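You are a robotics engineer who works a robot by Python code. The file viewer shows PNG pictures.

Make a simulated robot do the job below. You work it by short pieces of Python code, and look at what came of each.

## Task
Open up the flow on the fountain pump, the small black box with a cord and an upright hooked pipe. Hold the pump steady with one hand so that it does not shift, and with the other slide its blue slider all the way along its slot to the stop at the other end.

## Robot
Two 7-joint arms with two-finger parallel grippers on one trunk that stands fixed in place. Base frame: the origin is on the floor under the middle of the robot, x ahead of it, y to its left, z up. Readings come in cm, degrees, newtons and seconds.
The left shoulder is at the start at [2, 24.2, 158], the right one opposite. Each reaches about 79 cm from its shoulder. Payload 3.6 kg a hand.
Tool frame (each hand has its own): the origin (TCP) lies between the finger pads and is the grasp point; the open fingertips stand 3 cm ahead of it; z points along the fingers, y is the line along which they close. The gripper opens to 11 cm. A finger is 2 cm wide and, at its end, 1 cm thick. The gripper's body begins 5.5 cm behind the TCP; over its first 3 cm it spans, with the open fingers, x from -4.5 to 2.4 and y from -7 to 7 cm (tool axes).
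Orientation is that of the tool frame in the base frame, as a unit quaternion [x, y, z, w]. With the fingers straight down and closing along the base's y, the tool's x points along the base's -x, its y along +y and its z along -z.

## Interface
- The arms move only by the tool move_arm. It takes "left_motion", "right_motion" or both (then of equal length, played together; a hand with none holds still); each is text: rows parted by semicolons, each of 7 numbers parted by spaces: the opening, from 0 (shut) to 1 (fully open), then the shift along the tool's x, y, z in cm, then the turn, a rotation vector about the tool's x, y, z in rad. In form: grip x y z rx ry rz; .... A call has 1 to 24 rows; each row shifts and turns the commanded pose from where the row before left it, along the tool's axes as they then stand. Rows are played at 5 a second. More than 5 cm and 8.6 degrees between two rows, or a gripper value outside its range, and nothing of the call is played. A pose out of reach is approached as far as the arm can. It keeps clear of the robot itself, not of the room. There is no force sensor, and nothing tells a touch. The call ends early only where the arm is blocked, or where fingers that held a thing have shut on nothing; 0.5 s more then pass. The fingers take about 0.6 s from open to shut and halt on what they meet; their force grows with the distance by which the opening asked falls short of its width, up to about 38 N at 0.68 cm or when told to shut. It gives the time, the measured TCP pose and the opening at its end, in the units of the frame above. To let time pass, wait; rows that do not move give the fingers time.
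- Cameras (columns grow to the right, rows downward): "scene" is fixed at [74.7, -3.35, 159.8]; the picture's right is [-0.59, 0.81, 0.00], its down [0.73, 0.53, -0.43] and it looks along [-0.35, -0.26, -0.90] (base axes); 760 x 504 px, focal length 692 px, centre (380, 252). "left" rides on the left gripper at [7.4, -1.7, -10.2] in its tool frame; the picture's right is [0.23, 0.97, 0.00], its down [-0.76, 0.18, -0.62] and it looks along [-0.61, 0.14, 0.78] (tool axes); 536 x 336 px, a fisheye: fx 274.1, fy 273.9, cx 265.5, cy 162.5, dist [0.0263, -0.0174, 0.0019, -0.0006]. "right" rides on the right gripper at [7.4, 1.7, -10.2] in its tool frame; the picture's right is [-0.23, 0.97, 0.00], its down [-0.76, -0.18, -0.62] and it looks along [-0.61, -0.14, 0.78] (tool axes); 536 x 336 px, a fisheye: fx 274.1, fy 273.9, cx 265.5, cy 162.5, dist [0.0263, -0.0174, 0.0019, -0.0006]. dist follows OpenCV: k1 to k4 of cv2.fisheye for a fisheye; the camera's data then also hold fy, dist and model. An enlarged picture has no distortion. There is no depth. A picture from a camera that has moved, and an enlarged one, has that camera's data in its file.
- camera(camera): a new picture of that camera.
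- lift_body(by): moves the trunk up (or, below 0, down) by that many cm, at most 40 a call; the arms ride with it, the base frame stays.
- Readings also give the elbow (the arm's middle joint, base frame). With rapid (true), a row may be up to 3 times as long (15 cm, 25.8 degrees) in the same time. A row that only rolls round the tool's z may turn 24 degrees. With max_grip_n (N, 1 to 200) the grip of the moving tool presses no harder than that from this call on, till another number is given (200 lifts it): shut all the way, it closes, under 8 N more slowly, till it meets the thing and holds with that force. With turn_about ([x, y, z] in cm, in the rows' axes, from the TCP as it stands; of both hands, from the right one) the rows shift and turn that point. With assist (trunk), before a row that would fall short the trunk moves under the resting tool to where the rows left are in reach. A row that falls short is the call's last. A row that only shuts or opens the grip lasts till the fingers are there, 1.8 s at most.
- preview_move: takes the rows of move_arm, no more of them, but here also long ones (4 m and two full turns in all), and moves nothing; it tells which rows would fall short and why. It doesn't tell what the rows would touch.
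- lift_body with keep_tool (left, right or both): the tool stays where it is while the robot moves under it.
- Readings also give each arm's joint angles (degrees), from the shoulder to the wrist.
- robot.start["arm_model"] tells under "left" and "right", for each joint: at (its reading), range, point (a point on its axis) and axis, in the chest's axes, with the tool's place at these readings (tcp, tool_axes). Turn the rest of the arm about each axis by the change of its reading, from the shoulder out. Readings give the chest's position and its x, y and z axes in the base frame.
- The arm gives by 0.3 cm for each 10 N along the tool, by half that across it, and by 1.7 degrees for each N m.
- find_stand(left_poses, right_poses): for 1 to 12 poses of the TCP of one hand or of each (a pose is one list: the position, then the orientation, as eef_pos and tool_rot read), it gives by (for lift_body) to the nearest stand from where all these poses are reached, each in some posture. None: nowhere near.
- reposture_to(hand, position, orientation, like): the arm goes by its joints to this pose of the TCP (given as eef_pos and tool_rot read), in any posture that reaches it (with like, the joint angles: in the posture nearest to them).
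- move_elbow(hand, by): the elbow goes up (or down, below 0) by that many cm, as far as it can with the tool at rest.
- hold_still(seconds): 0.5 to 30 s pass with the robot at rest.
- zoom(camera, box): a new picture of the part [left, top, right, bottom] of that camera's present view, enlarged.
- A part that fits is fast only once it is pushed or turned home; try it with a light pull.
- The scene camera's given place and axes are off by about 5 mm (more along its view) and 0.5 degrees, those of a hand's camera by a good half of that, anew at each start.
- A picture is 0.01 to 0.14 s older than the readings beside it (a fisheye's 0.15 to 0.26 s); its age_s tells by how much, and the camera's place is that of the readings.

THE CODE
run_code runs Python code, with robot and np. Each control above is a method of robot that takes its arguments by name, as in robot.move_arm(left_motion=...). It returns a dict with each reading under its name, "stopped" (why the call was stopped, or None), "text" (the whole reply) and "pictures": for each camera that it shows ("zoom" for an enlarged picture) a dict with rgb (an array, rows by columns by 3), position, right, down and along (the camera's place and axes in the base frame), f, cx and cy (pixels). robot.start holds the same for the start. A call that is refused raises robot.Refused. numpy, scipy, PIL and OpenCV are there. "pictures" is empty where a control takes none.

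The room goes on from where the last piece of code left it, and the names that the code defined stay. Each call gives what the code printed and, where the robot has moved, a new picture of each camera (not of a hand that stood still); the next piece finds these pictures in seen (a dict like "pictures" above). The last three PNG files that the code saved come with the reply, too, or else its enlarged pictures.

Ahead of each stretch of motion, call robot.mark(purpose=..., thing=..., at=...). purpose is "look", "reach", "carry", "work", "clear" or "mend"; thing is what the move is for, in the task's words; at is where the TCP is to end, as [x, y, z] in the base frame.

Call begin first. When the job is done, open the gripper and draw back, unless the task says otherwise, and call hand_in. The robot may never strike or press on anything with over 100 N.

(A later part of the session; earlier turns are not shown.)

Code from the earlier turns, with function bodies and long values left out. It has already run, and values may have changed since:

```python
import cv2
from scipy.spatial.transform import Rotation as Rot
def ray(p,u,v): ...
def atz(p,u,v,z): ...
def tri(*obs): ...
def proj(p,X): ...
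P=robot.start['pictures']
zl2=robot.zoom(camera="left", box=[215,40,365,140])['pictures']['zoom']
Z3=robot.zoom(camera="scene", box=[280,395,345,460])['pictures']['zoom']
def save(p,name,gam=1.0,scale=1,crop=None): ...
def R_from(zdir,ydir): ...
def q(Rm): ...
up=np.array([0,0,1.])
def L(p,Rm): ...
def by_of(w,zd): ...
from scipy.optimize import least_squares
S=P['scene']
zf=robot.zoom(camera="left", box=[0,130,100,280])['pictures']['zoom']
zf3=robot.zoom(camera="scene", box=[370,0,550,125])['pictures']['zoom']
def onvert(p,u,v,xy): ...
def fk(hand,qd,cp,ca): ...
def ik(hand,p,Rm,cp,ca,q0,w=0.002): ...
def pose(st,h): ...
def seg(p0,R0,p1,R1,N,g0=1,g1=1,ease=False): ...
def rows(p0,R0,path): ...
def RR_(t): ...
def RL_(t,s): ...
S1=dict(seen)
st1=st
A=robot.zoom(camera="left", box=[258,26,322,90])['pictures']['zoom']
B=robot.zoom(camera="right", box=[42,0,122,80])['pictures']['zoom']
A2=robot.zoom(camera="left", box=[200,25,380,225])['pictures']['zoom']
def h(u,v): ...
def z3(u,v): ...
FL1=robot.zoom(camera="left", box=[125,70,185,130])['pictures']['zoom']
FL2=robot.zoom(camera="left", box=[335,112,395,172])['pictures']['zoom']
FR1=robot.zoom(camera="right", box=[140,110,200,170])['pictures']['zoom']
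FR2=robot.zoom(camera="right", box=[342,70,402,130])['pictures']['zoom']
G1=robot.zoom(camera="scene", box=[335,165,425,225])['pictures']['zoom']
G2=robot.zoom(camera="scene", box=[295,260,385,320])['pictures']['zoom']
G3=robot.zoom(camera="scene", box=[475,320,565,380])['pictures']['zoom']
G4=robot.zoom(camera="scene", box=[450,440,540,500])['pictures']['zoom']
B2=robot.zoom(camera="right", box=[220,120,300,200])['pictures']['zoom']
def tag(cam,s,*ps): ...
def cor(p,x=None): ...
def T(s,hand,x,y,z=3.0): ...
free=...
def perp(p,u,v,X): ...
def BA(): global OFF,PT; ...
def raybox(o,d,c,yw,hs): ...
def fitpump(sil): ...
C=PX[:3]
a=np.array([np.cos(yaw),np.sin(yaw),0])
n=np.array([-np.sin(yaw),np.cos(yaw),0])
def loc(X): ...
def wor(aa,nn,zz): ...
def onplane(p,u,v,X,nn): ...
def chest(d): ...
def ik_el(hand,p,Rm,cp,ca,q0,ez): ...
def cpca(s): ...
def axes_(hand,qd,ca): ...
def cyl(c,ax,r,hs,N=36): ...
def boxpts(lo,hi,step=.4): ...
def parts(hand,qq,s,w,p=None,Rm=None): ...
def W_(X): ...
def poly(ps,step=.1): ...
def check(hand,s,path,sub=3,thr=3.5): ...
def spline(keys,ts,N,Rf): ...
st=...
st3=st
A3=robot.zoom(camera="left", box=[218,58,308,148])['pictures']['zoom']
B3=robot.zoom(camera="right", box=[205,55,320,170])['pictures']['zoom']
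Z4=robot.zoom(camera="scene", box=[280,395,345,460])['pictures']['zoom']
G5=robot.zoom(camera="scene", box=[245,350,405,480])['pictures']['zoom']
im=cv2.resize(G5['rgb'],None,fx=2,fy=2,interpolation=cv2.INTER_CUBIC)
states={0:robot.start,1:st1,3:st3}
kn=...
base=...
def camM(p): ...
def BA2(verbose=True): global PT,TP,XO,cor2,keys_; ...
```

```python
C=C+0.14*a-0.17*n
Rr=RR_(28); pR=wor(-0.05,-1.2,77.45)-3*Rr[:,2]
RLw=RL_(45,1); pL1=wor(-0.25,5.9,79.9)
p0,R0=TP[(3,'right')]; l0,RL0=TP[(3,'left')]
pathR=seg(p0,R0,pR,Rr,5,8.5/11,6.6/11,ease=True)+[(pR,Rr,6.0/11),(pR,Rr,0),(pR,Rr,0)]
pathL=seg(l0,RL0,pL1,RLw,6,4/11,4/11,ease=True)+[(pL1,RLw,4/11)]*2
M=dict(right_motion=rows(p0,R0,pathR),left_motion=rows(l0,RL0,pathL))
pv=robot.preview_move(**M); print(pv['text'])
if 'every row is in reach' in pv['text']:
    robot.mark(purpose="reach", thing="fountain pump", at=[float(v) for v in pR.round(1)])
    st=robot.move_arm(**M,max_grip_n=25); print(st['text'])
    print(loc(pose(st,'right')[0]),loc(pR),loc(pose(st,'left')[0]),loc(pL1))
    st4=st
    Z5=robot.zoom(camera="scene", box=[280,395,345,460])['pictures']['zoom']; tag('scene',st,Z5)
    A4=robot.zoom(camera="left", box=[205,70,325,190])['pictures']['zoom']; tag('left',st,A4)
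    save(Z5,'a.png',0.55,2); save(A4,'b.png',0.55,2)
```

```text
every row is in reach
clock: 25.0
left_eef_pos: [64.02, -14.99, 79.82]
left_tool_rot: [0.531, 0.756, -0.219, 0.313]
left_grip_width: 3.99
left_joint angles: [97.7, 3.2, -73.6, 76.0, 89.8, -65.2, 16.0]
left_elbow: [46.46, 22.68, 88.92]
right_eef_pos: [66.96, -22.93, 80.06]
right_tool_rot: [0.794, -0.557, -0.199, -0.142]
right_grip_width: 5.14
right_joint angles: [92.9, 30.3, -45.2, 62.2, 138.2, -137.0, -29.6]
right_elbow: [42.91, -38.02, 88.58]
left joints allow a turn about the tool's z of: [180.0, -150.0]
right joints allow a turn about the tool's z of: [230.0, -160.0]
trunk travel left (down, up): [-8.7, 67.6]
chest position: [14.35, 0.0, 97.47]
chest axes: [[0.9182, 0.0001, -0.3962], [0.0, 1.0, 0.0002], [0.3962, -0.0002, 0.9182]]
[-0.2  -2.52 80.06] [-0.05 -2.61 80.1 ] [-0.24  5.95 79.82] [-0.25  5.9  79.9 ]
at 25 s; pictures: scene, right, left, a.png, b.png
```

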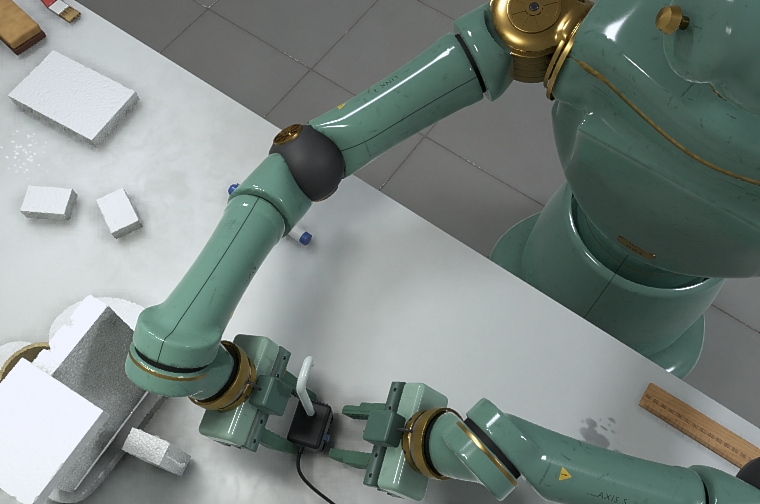

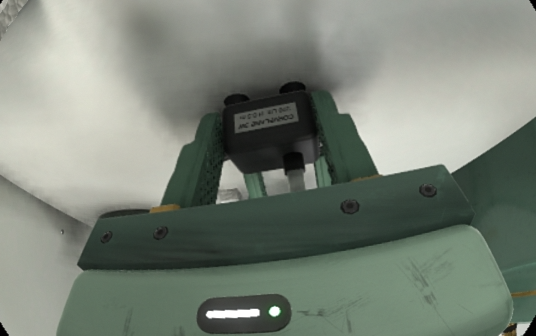

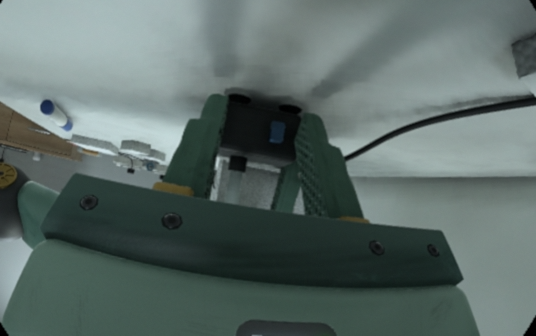

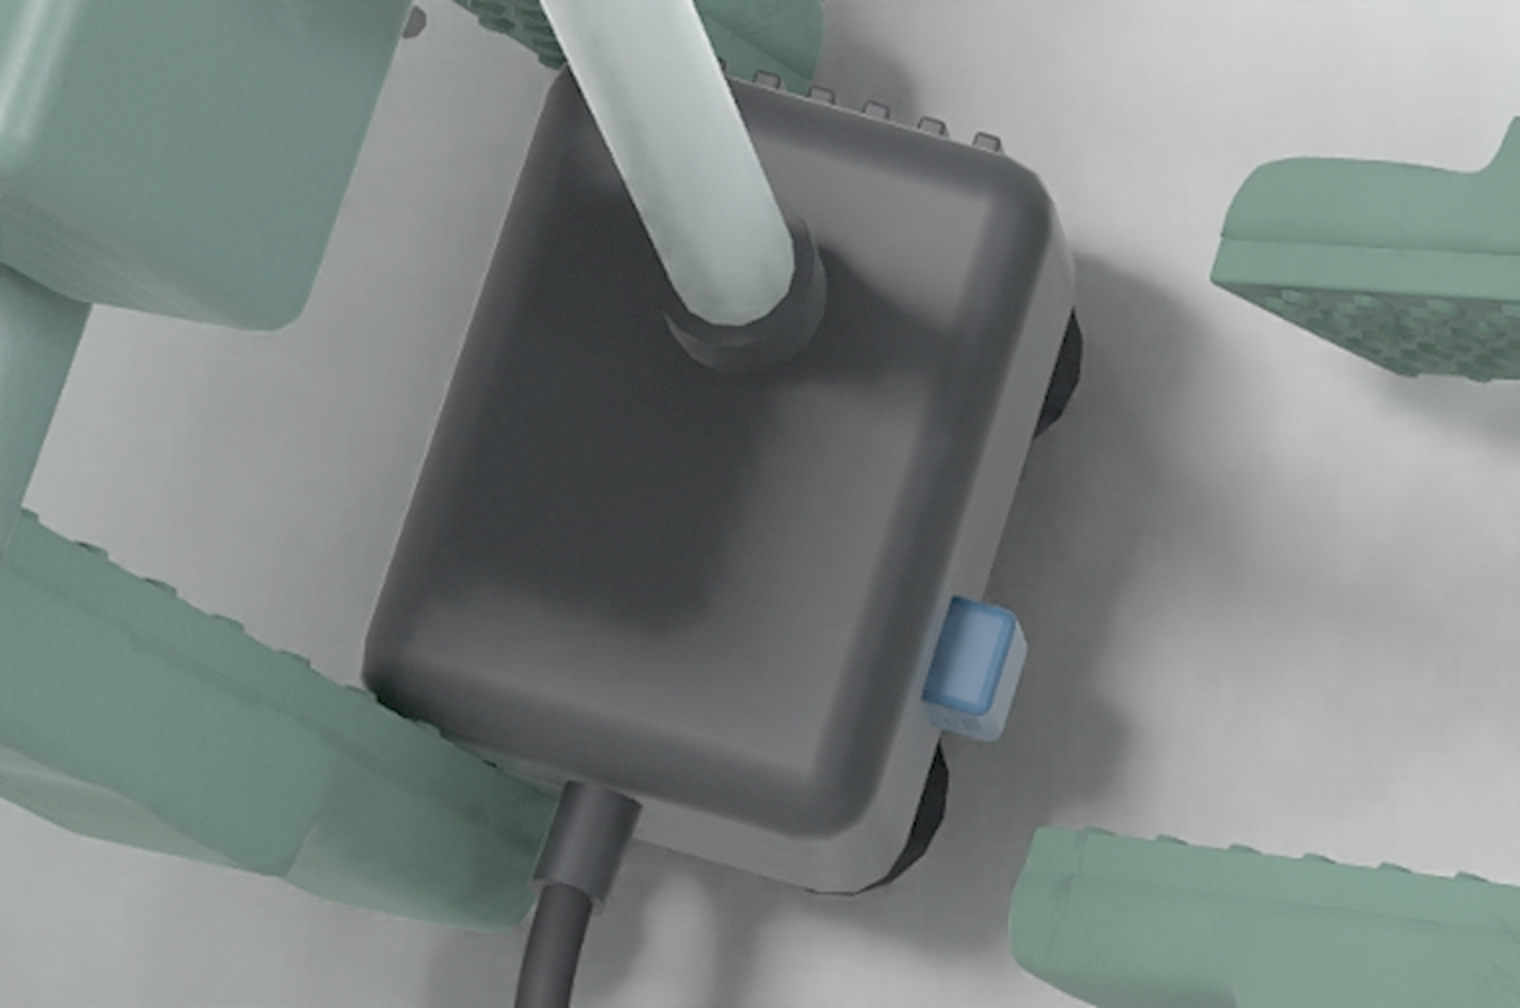

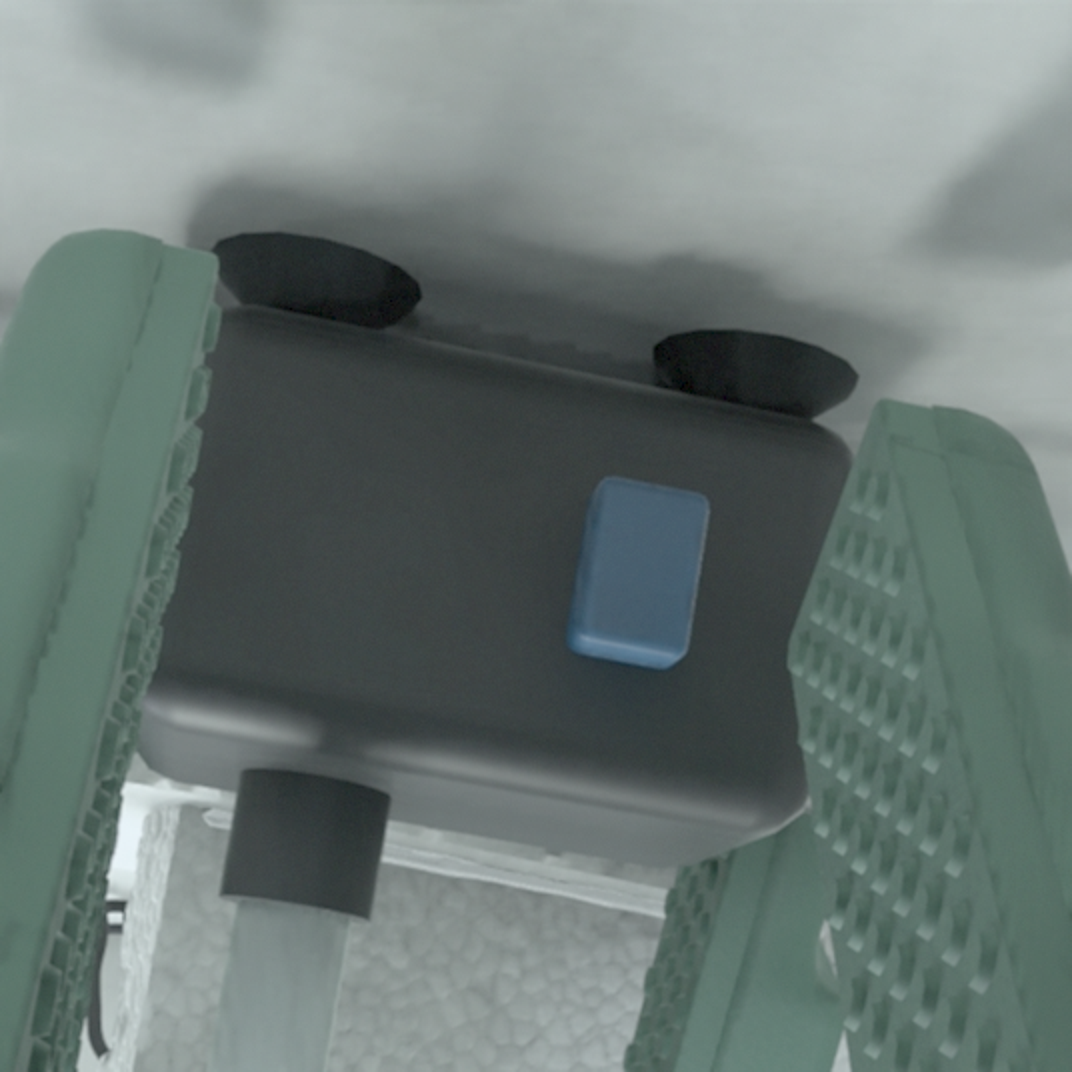

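```python
OFF=XO[:18]
def t2(pa,ua,pb,ub):
    X,e=tri((cor(pa),*h(*ua)),(cor(pb),*h(*ub))); return loc(X),e
print('k1',t2(Z5,(989,713),A4,(684,650)))
print('k2',t2(Z5,(1014,612),A4,(577,634)))
print('k3',t2(Z5,(1000,740),A4,(707,495)))
print('finger corner',t2(Z5,(1037,827),A4,(786,652)))
print('near finger lower',t2(Z5,(1402,375),A4,(219,251)))
print('near corner',loc(atz(cor(Z5),*h(1209,280),78.5)))
print('knob root',loc(atz(cor(Z5),*h(921,698),78.72)),loc(atz(cor(Z5),*h(953,596),78.72)))
print('knob outer',loc(atz(cor(Z5),*h(1003,730),77.55)),loc(atz(cor(Z5),*h(1027,648),77.55)))
```

```text
k1 (array([ 1.22,  2.54, 78.53]), [0.09, 0.09])
k2 (array([ 0.47,  2.49, 78.55]), [0.08, 0.08])
k3 (array([ 1.21,  2.53, 77.4 ]), [0.08, 0.08])
finger corner (array([ 1.86,  3.12, 78.52]), [0.04, 0.04])
near finger lower (array([-2.3 ,  4.59, 77.12]), [0.05, 0.05])
near corner [-2.36  3.12 78.5 ]
knob root [ 1.2   2.02 78.72] [ 0.43  2.02 78.72]
knob outer [ 1.08  2.53 77.55] [ 0.46  2.52 77.55]
at 25 s; pictures: none, as the robot has not moved
```

```python
pL2=pL1-1.0*n-0.40*up-0.15*a
robot.mark(purpose="reach", thing="blue slider", at=[float(v) for v in pL2.round(1)])
st=robot.move_arm(left_motion=rows(pL1,RLw,seg(pL1,RLw,pL2,RLw,4,4/11,4/11,ease=True))); print(st['stopped'],loc(pose(st,'left')[0]),loc(pL2))
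if st['stopped'] is None:
    pL3=pL2-2.2*a
    robot.mark(purpose="work", thing="blue slider", at=[float(v) for v in pL3.round(1)])
    st=robot.move_arm(left_motion=rows(pL2,RLw,seg(pL2,RLw,pL3,RLw,10,4/11,4/11,ease=True))); print(st['text'])
    print(loc(pose(st,'right')[0]),loc(pose(st,'left')[0]),loc(pL3))
Z6=robot.zoom(camera="scene", box=[280,395,345,460])['pictures']['zoom']; tag('scene',st,Z6)
A5=robot.zoom(camera="left", box=[205,70,325,190])['pictures']['zoom']; tag('left',st,A5)
save(Z6,'a.png',0.55,2); save(A5,'b.png',0.55,2)
def knob(Z):
    r=Z['rgb'].astype(float); m=(r[...,2]-r[...,0]>25)&(r[...,2]>r[...,1]+8); ys,xs=np.nonzero(m)
    return loc(atz(cor(Z),xs.mean(),ys.mean(),78.05)),int(m.sum())
print(knob(Z3),knob(Z5),knob(Z6))
```

```text
None [-0.45  4.82 79.46] [-0.4  4.9 79.5]
clock: 28.6
left_eef_pos: [62.11, -16.76, 79.34]
left_tool_rot: [0.531, 0.756, -0.219, 0.313]
left_grip_width: 4.02
left_joint angles: [97.3, 1.5, -74.9, 78.0, 86.5, -64.9, 20.6]
left_elbow: [46.46, 22.29, 88.91]
right_eef_pos: [66.96, -22.91, 80.07]
right_tool_rot: [0.794, -0.557, -0.199, -0.141]
right_grip_width: 5.14
right_joint angles: [93.0, 30.2, -45.3, 62.1, 138.4, -137.0, -29.6]
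right_elbow: [42.91, -38.02, 88.58]
left joints allow a turn about the tool's z of: [190.0, -150.0]
trunk travel left (down, up): [-8.7, 67.6]
chest position: [14.36, 0.0, 97.47]
chest axes: [[0.9182, 0.0001, -0.3962], [0.0, 1.0, 0.0002], [0.3962, -0.0002, 0.9182]]
[-0.2  -2.5  80.07] [-2.65  4.94 79.34] [-2.6  4.9 79.5]
(array([ 0.85,  2.25, 78.05]), 2495) (array([ 0.71,  2.21, 78.05]), 1745) (array([-1.12,  2.24, 78.05]), 1385)
at 29 s; pictures: scene, left, a.png, b.png
```

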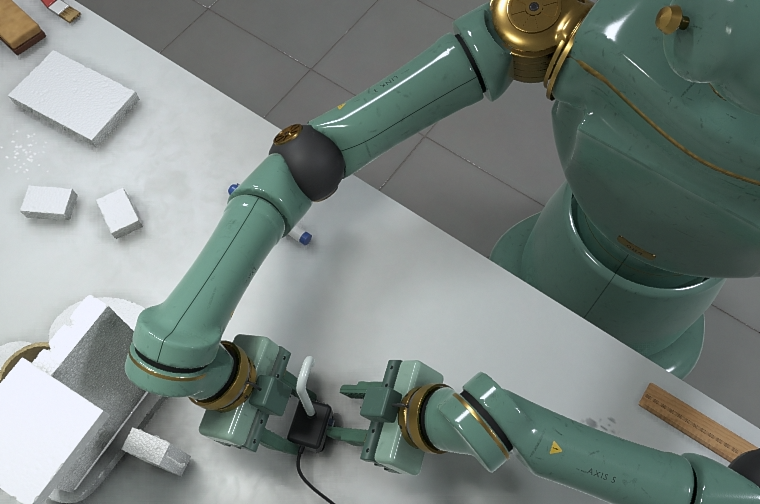

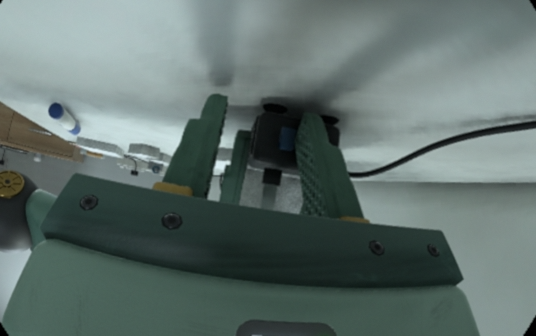

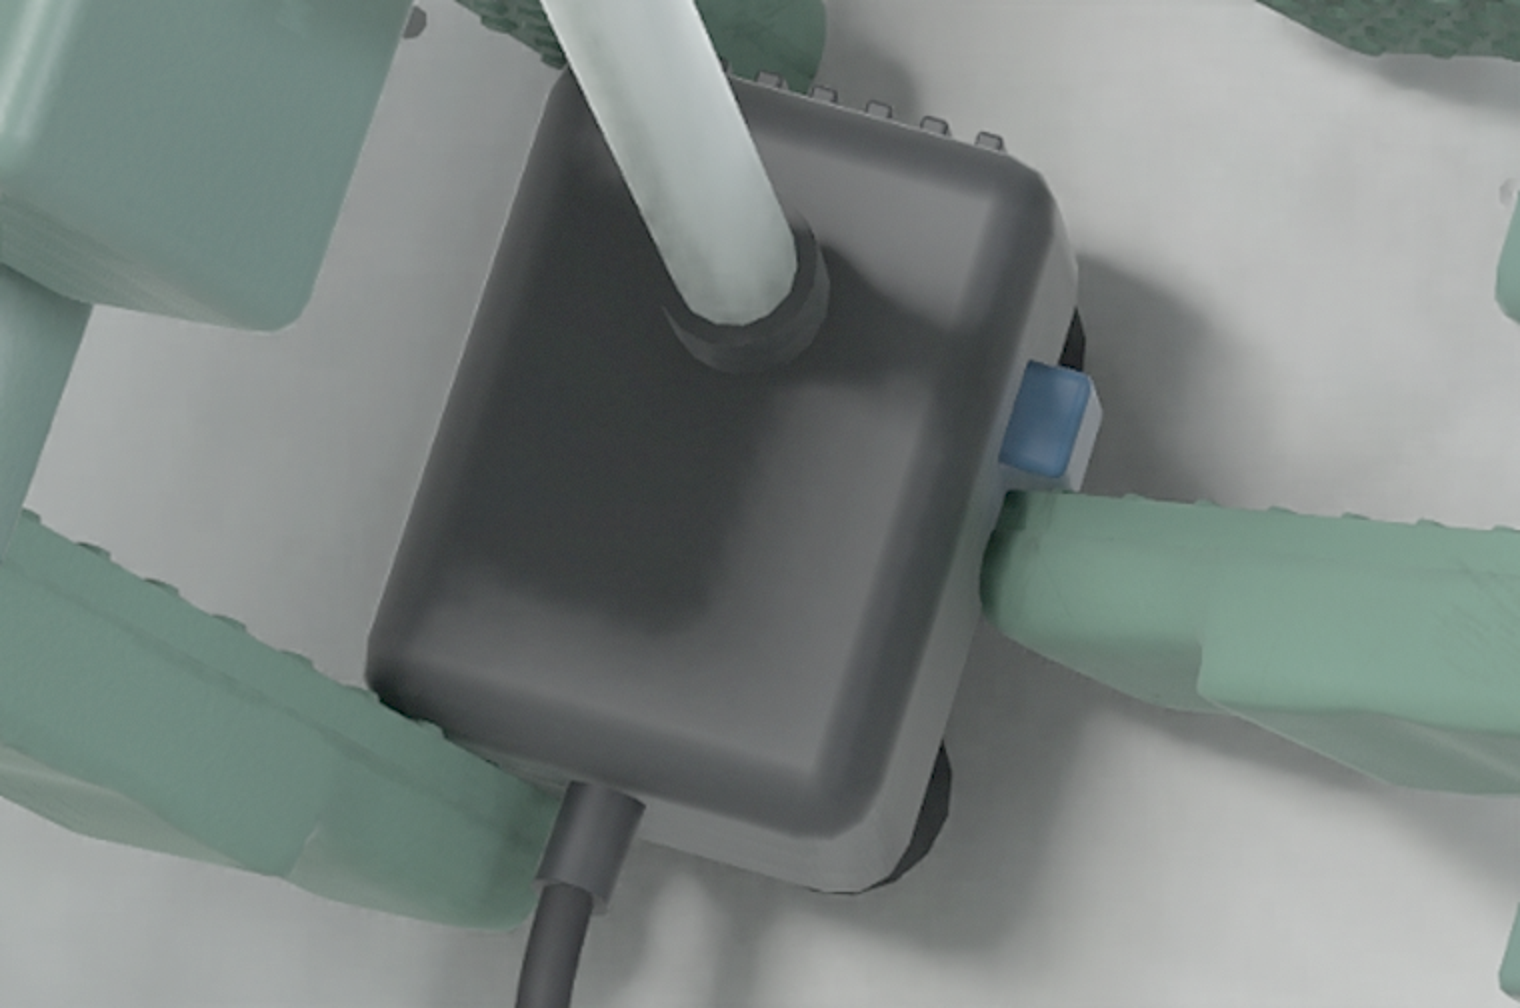

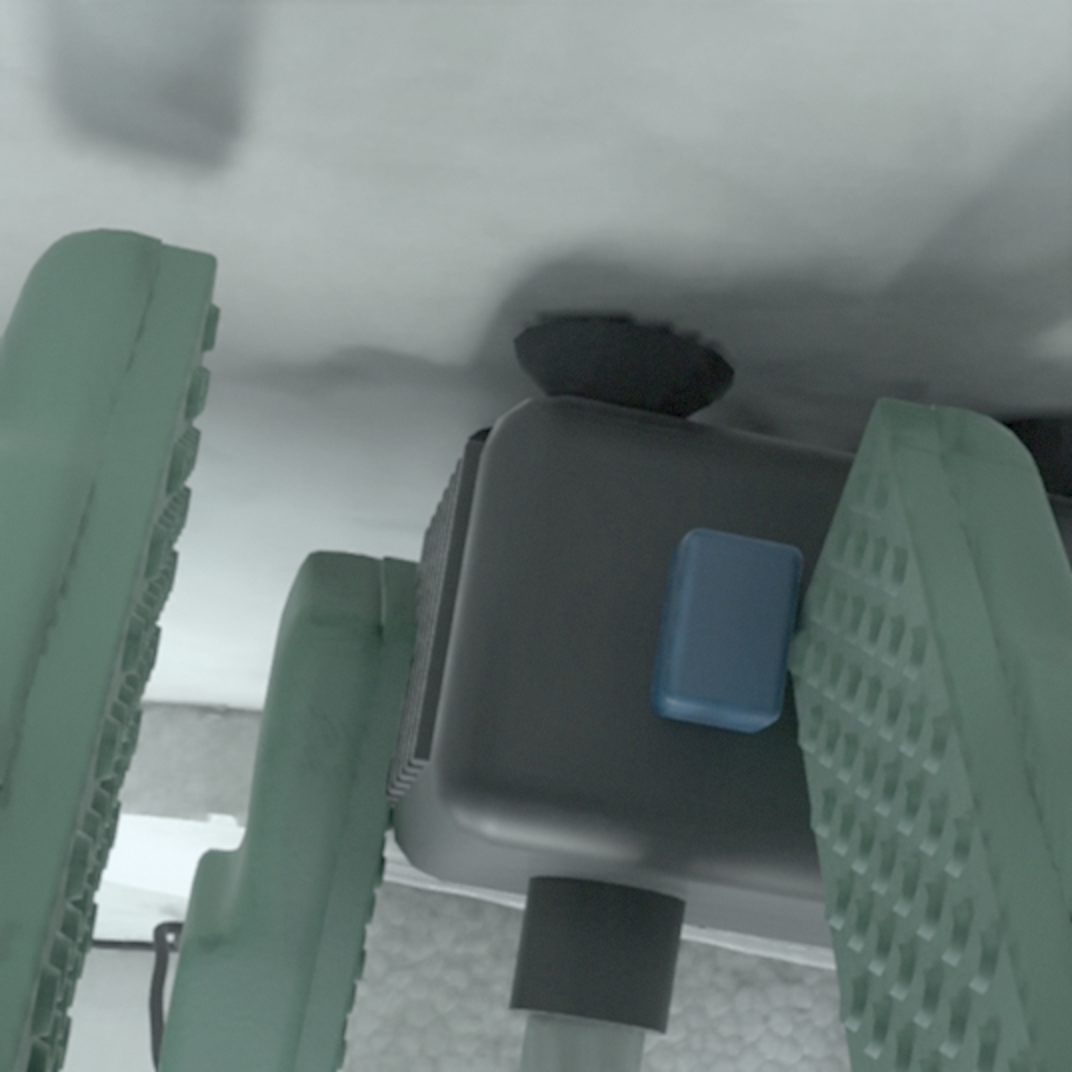

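```python
pL4=pL3-0.2*a
robot.mark(purpose="work", thing="blue slider", at=[float(v) for v in pL4.round(1)])
st=robot.move_arm(left_motion=rows(pL3,RLw,seg(pL3,RLw,pL4,RLw,2,4/11,4/11))); print(st['text'])
print(loc(pose(st,'right')[0]),loc(pose(st,'left')[0]),loc(pL4))
Z7=robot.zoom(camera="scene", box=[280,395,345,460])['pictures']['zoom']; tag('scene',st,Z7)
A6=robot.zoom(camera="left", box=[205,70,325,190])['pictures']['zoom']; tag('left',st,A6)
save(Z7,'a.png',0.55,2); save(A6,'b.png',0.55,2)
def shift(Za,Zb,box,m=25):
    f=lambda Z:cv2.resize((Z['rgb'].astype(np.float32)/255)**.55,None,fx=4,fy=4,interpolation=cv2.INTER_CUBIC)
    x0,y0,x1,y1=[4*v for v in box]; r=cv2.matchTemplate(f(Zb)[y0-4*m:y1+4*m,x0-4*m:x1+4*m],f(Za)[y0:y1,x0:x1],cv2.TM_CCOEFF_NORMED)
    _,mx,_,l=cv2.minMaxLoc(r); d=np.array(l)/4-m; c=np.array([(box[0]+box[2])/2,(box[1]+box[3])/2])
    D=atz(cor(Za),*(c+d),78.7)-atz(cor(Za),*c,78.7); return round(float(D@a),3),round(float(D@n),3),round(mx,2)
print('knob',shift(Z6,Z7,(505,176,555,225)),'ribs',shift(Z6,Z7,(425,45,520,95)),'rear',shift(Z6,Z7,(390,400,470,455)))
```

```text
clock: 29.3
left_eef_pos: [62.09, -17.0, 79.51]
left_tool_rot: [0.531, 0.756, -0.219, 0.314]
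left_grip_width: 4.04
left_joint angles: [97.3, 1.6, -75.0, 78.3, 86.1, -64.9, 21.0]
left_elbow: [46.44, 22.07, 88.55]
right_eef_pos: [66.91, -22.91, 80.05]
right_tool_rot: [0.795, -0.555, -0.2, -0.14]
right_grip_width: 5.14
right_joint angles: [93.0, 30.2, -45.4, 62.1, 138.6, -137.3, -29.6]
right_elbow: [42.91, -37.97, 88.96]
left joints allow a turn about the tool's z of: [190.0, -150.0]
trunk travel left (down, up): [-8.7, 67.6]
chest position: [14.36, 0.0, 97.48]
chest axes: [[0.9182, 0.0001, -0.3962], [0.0, 1.0, 0.0002], [0.3962, -0.0002, 0.9182]]
[-0.24 -2.48 80.05] [-2.75  4.72 79.51] [-2.8  4.9 79.5]
knob (-0.065, 0.011, 0.99) ribs (-0.06, 0.004, 1.0) rear (-0.062, 0.022, 0.99)
at 29 s; pictures: scene, a.png, b.png
```

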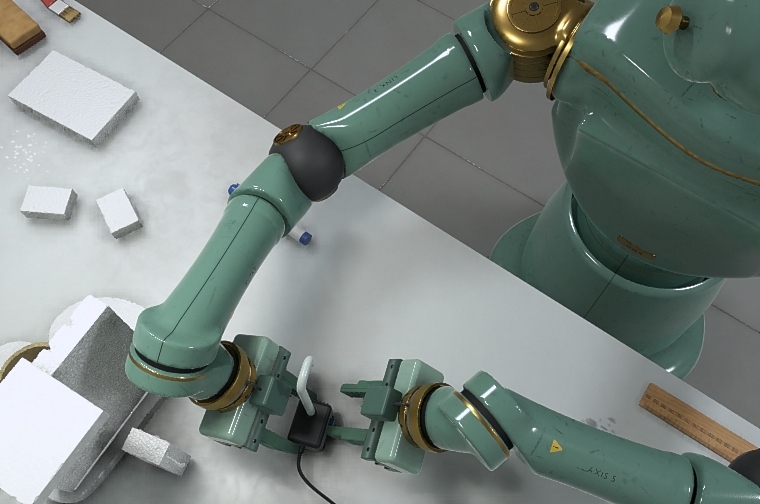

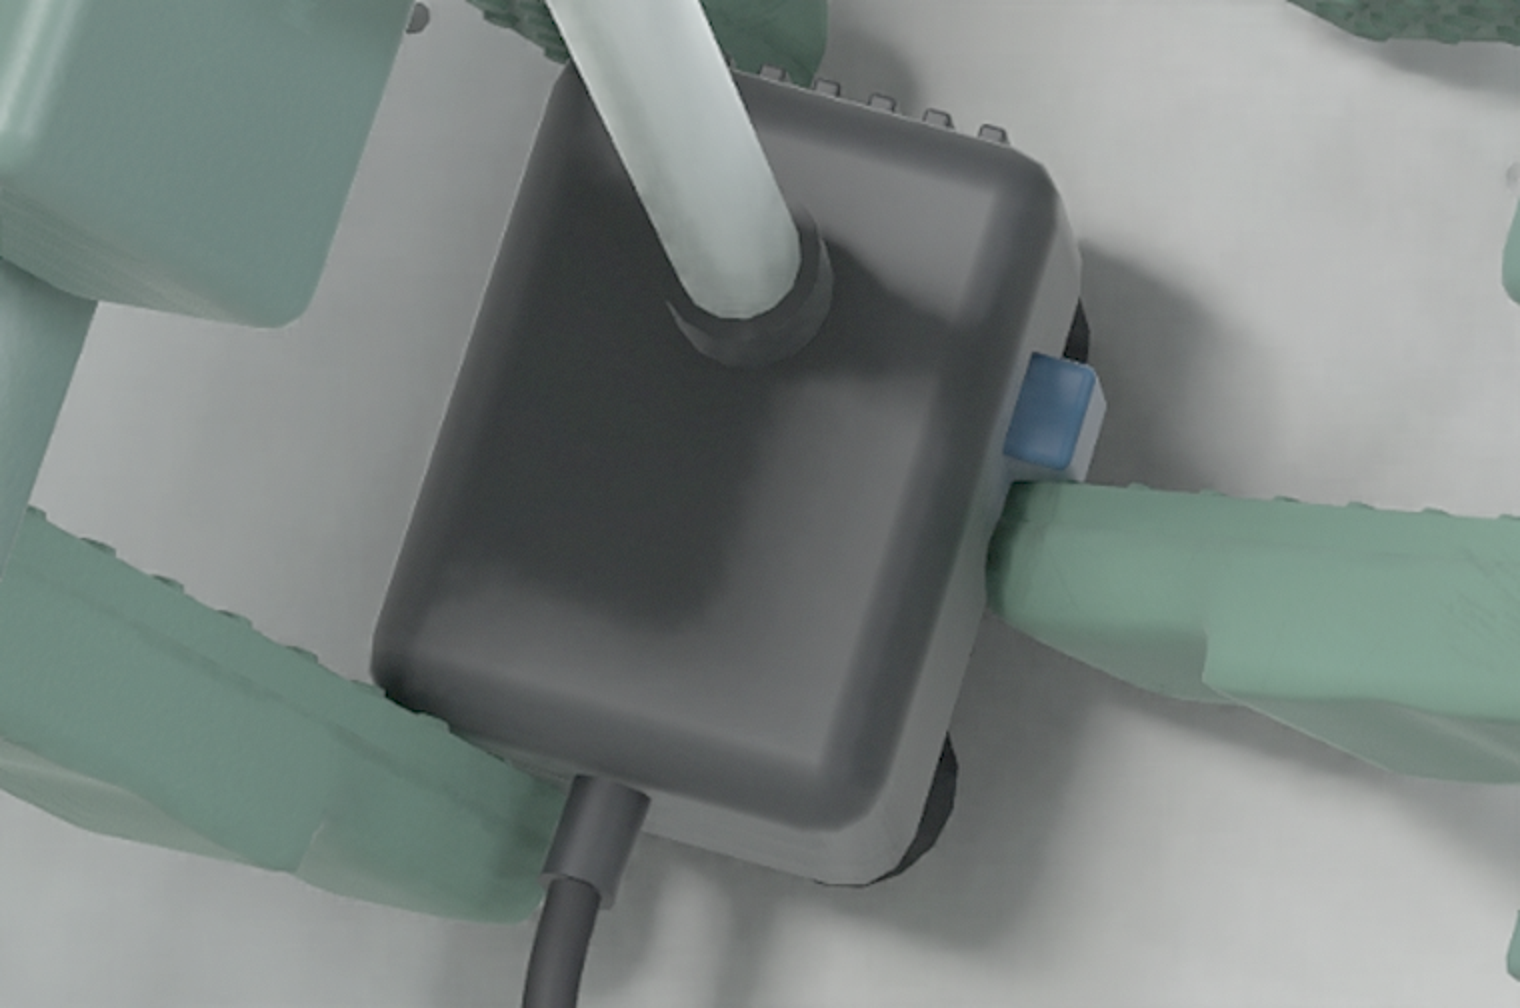

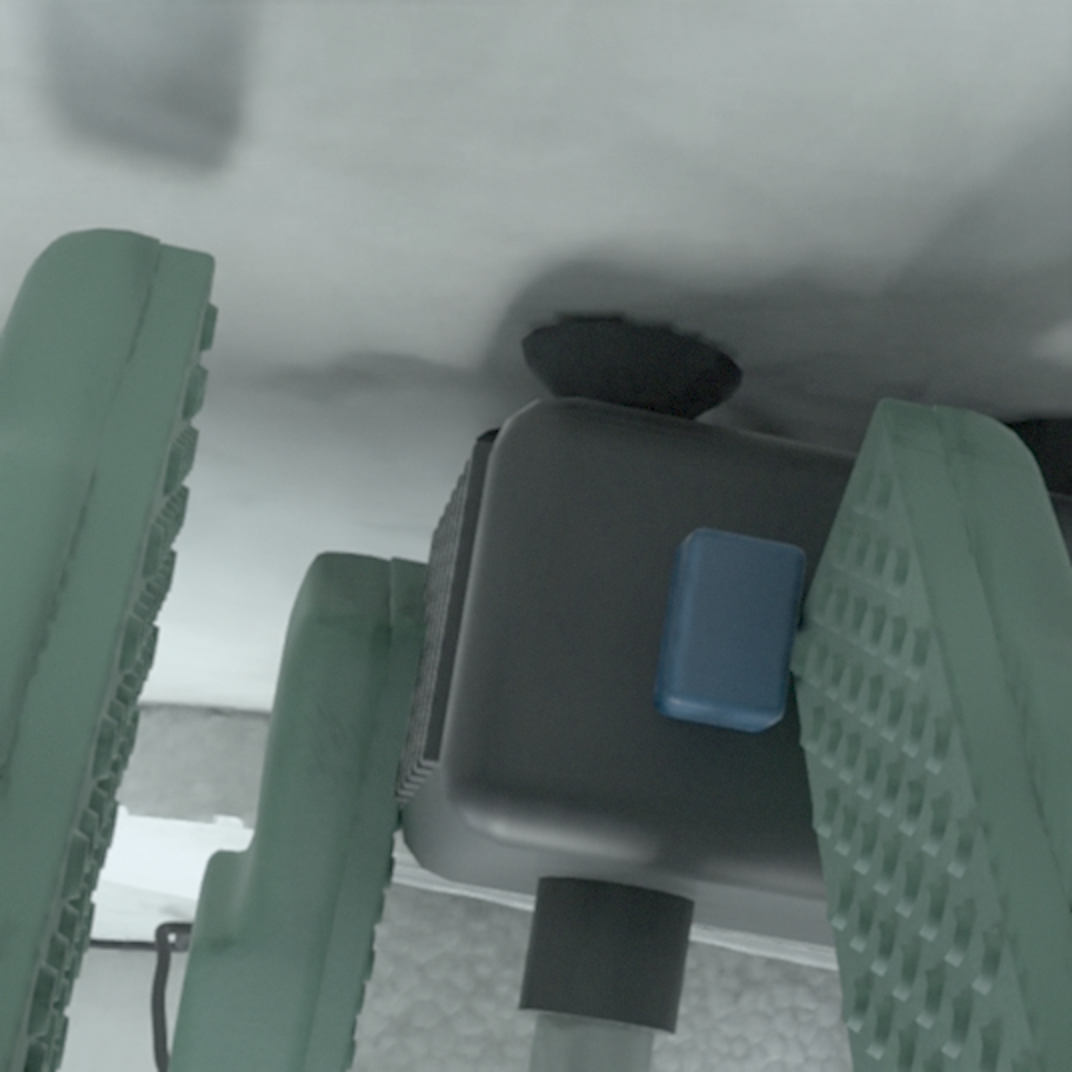

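```python
for nm,Z in [('Z5',Z5),('Z6',Z6),('Z7',Z7)]:
    print(nm,'ribs',shift(Z4,Z,(425,55,520,100)),'rear',shift(Z4,Z,(390,405,470,460)),'collar',shift(Z4,Z,(330,130,420,200)))
def edge(Z,nn=2.3):
    aa=np.linspace(-2,2,2001); r=Z['rgb'].astype(np.float32); bl=r[...,2]-r[...,0]; out=[]
    for n_ in (2.1,2.2,2.3):
        uv=np.array([proj(cor(Z),wor(x,n_,78.72)) for x in aa],np.float32)
        v=cv2.remap(bl,uv[None,:,0],uv[None,:,1],cv2.INTER_LINEAR)[0]; out.append(aa[np.argmax(v>v.max()*.45)])
    return np.round(out,3)
print([edge(Z) for Z in (Z4,Z5,Z6,Z7)])
for nm,Aa,kx,cx in [('A4',A4,[(587,560),(698,578)],[(222,893),(370,917)]),('A5',A5,[(672,620),(792,638)],[(510,1005),(666,1032)]),('A6',A6,[(676,620),(796,638)],[(519,1006),(675,1032)])]:
    k=np.mean([loc(onplane(Aa,*h(*u),C+2.53*n,n))[0] for u in kx]); c=np.mean([loc(onplane(Aa,*h(*u),C,n))[0] for u in cx]); print(nm,k,c,round(k-c,3))
```

```text
Z5 ribs (-0.121, 0.012, 0.94) rear (-0.108, -0.012, 0.98) collar (-0.122, 0.007, 0.99)
Z6 ribs (-0.13, 0.029, 0.93) rear (-0.118, 0.011, 0.97) collar (-0.13, 0.02, 0.99)
Z7 ribs (-0.19, 0.033, 0.93) rear (-0.18, 0.033, 0.97) collar (-0.183, 0.03, 0.99)
[array([0.53 , 0.524, 0.524]), array([0.418, 0.42 , 0.418]), array([-1.378, -1.382, -1.394]), array([-1.448, -1.45 , -1.452])]
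A4 0.93 -0.94 1.87
A5 -0.885 -0.99 0.105
A6 -0.905 -0.9650000000000001 0.06
at 29 s; pictures: none, as the robot has not moved
```

```python
lL=loc(pL4); lR=loc(pR)
pathL=spline([[*lL,45,4],[lL[0]+.45,lL[1]+.1,lL[2]+.05,45,4],[lL[0]+.7,lL[1]+1.6,lL[2]+1.2,45,5],[-3,15.5,89.5,45,11]],[0,.125,.375,1],8,lambda t:RL_(t,1))
pathR=[(pR,Rr,6.2/11),(pR,Rr,7.2/11)]+spline([[*lR,28,7.2],[-0.07,-3.3,82.0,26,9.5],[-1.2,-3.45,83.5,25,11],[-4.8,-3.65,84.4,25,11],[-9.5,-3.7,85.2,25,11],[-17,-3.7,88,25,11]],[0,.2,.33,.5,.68,1],15,RR_)
check('right',st,pathR[1:],thr=2)
mL=rows(pL4,RLw,pathL); mR=rows(pR,Rr,pathR)
p1=robot.preview_move(left_motion=mL)['text']; p2=robot.preview_move(right_motion=mR)['text']; print(p1,p2)
if 'every row' in p1 and 'every row' in p2:
    robot.mark(purpose="clear", thing="blue slider", at=[float(v) for v in pathL[-1][0].round(1)])
    st=robot.move_arm(left_motion=mL); print(st['stopped'])
    if st['stopped'] is None:
        robot.mark(purpose="clear", thing="fountain pump", at=[float(v) for v in pathR[-1][0].round(1)])
        st=robot.move_arm(right_motion=mR); print(st['text'])
Z8=robot.zoom(camera="scene", box=[280,395,345,460])['pictures']['zoom']; tag('scene',st,Z8)
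print('ribs',shift(Z4,Z8,(425,55,520,100)),'rear',shift(Z4,Z8,(390,405,470,460)),edge(Z8))
save(np.hstack([Z3['rgb'][:,150:600],Z8['rgb'][:,150:600]]),'a.png',.55,1.5)
Sf=robot.camera(camera='scene')['pictures']['scene']
save(np.clip(np.abs(Sf['rgb'].astype(int)-S['rgb'].astype(int))*3,0,255).astype(np.uint8),'b.png')
```

```text
right [  93.   63.  -48.  105.  162. -134.  -14.] err 0.0 elbow min z 88.8 {('f1', 'pipe'): (1.87, 0), ('f1', 'collar'): (1.74, 0), ('f1', 'pump'): (0.23, 0), ('f1', 'table'): (0.83, 0), ('f2', 'pump'): (0.28, 0), ('f2', 'cord'): (0.56, 0), ('f2', 'table'): (0.83, 0), ('box', 'pipe'): (1.02, 0), ('cam', 'wall'): (0.94, 7), ('wrist', 'roof'): (1.99, 1), ('f2', 'pipe'): (1.28, 9), ('f2', 'collar'): (1.92, 9)}
every row is in reach every row is in reach
None
clock: 35.8
left_eef_pos: [58.13, -6.98, 89.29]
left_tool_rot: [0.53, 0.755, -0.221, 0.317]
left_grip_width: 10.97
left_joint angles: [107.2, 20.3, -71.1, 102.6, 99.8, -74.3, 32.4]
left_elbow: [46.36, 32.48, 94.27]
right_eef_pos: [51.46, -29.68, 87.89]
right_tool_rot: [0.798, -0.561, -0.177, -0.129]
right_grip_width: 10.98
right_joint angles: [92.5, 63.5, -46.9, 105.5, 161.2, -133.4, -13.9]
right_elbow: [31.36, -51.07, 92.9]
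right joints allow a turn about the tool's z of: [210.0, -160.0]
trunk travel left (down, up): [-8.7, 67.6]
chest position: [14.33, 0.01, 97.26]
chest axes: [[0.9178, 0.0001, -0.397], [-0.0001, 1.0, 0.0001], [0.397, 0.0, 0.9178]]
ribs (-0.101, 0.023, 0.98) rear (-0.098, 0.045, 0.99) [-1.364 -1.372 -1.378]
at 36 s; pictures: scene, right, left, a.png, b.png
```

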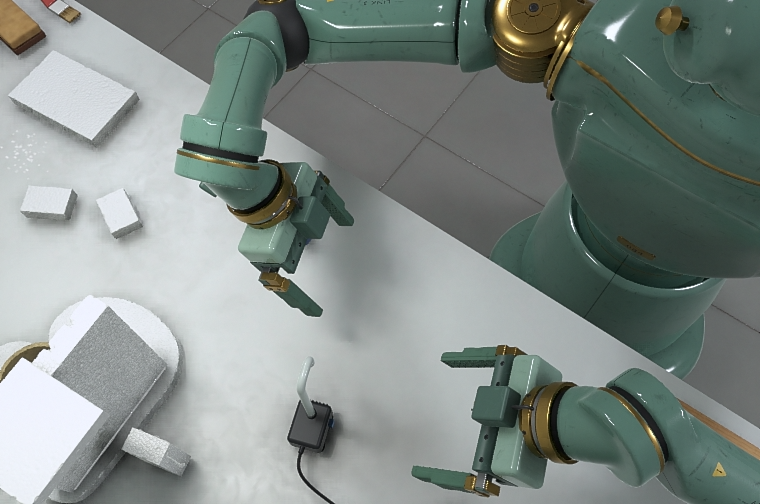

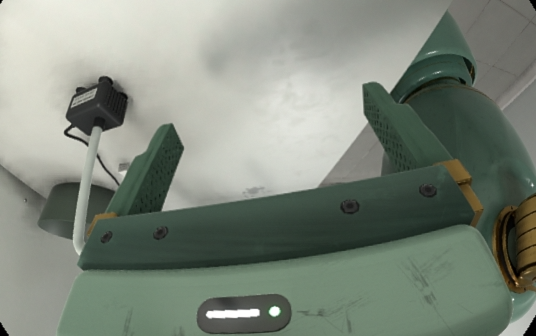

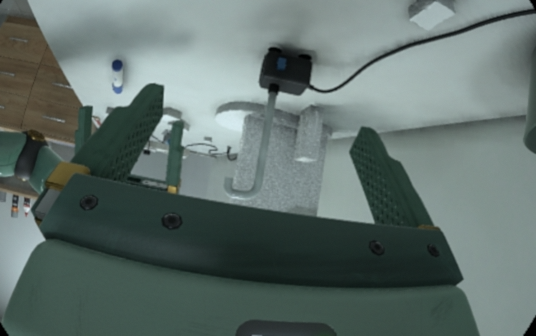

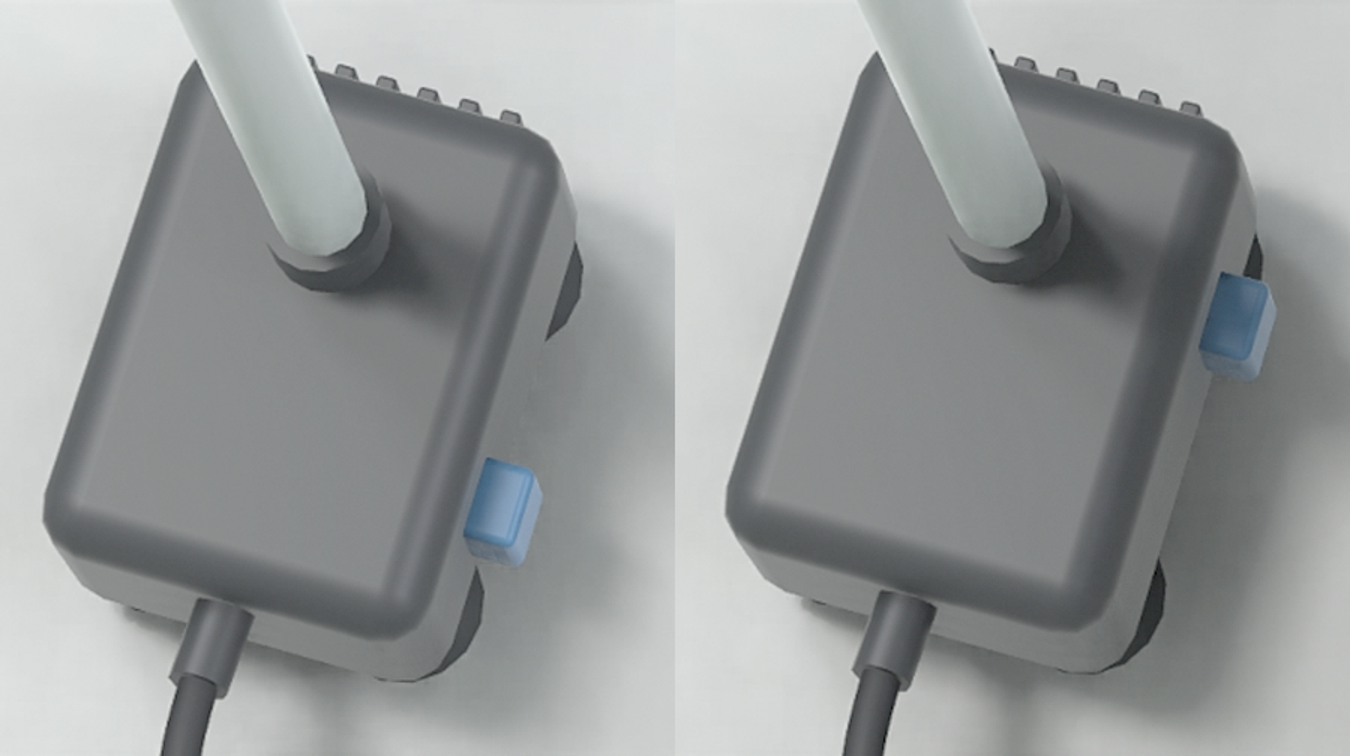

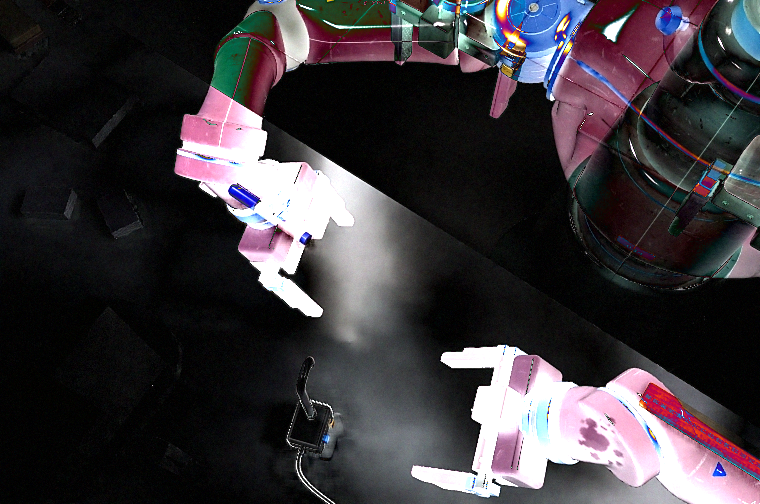

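Request:
hand_in()

```text
Handed in.
```

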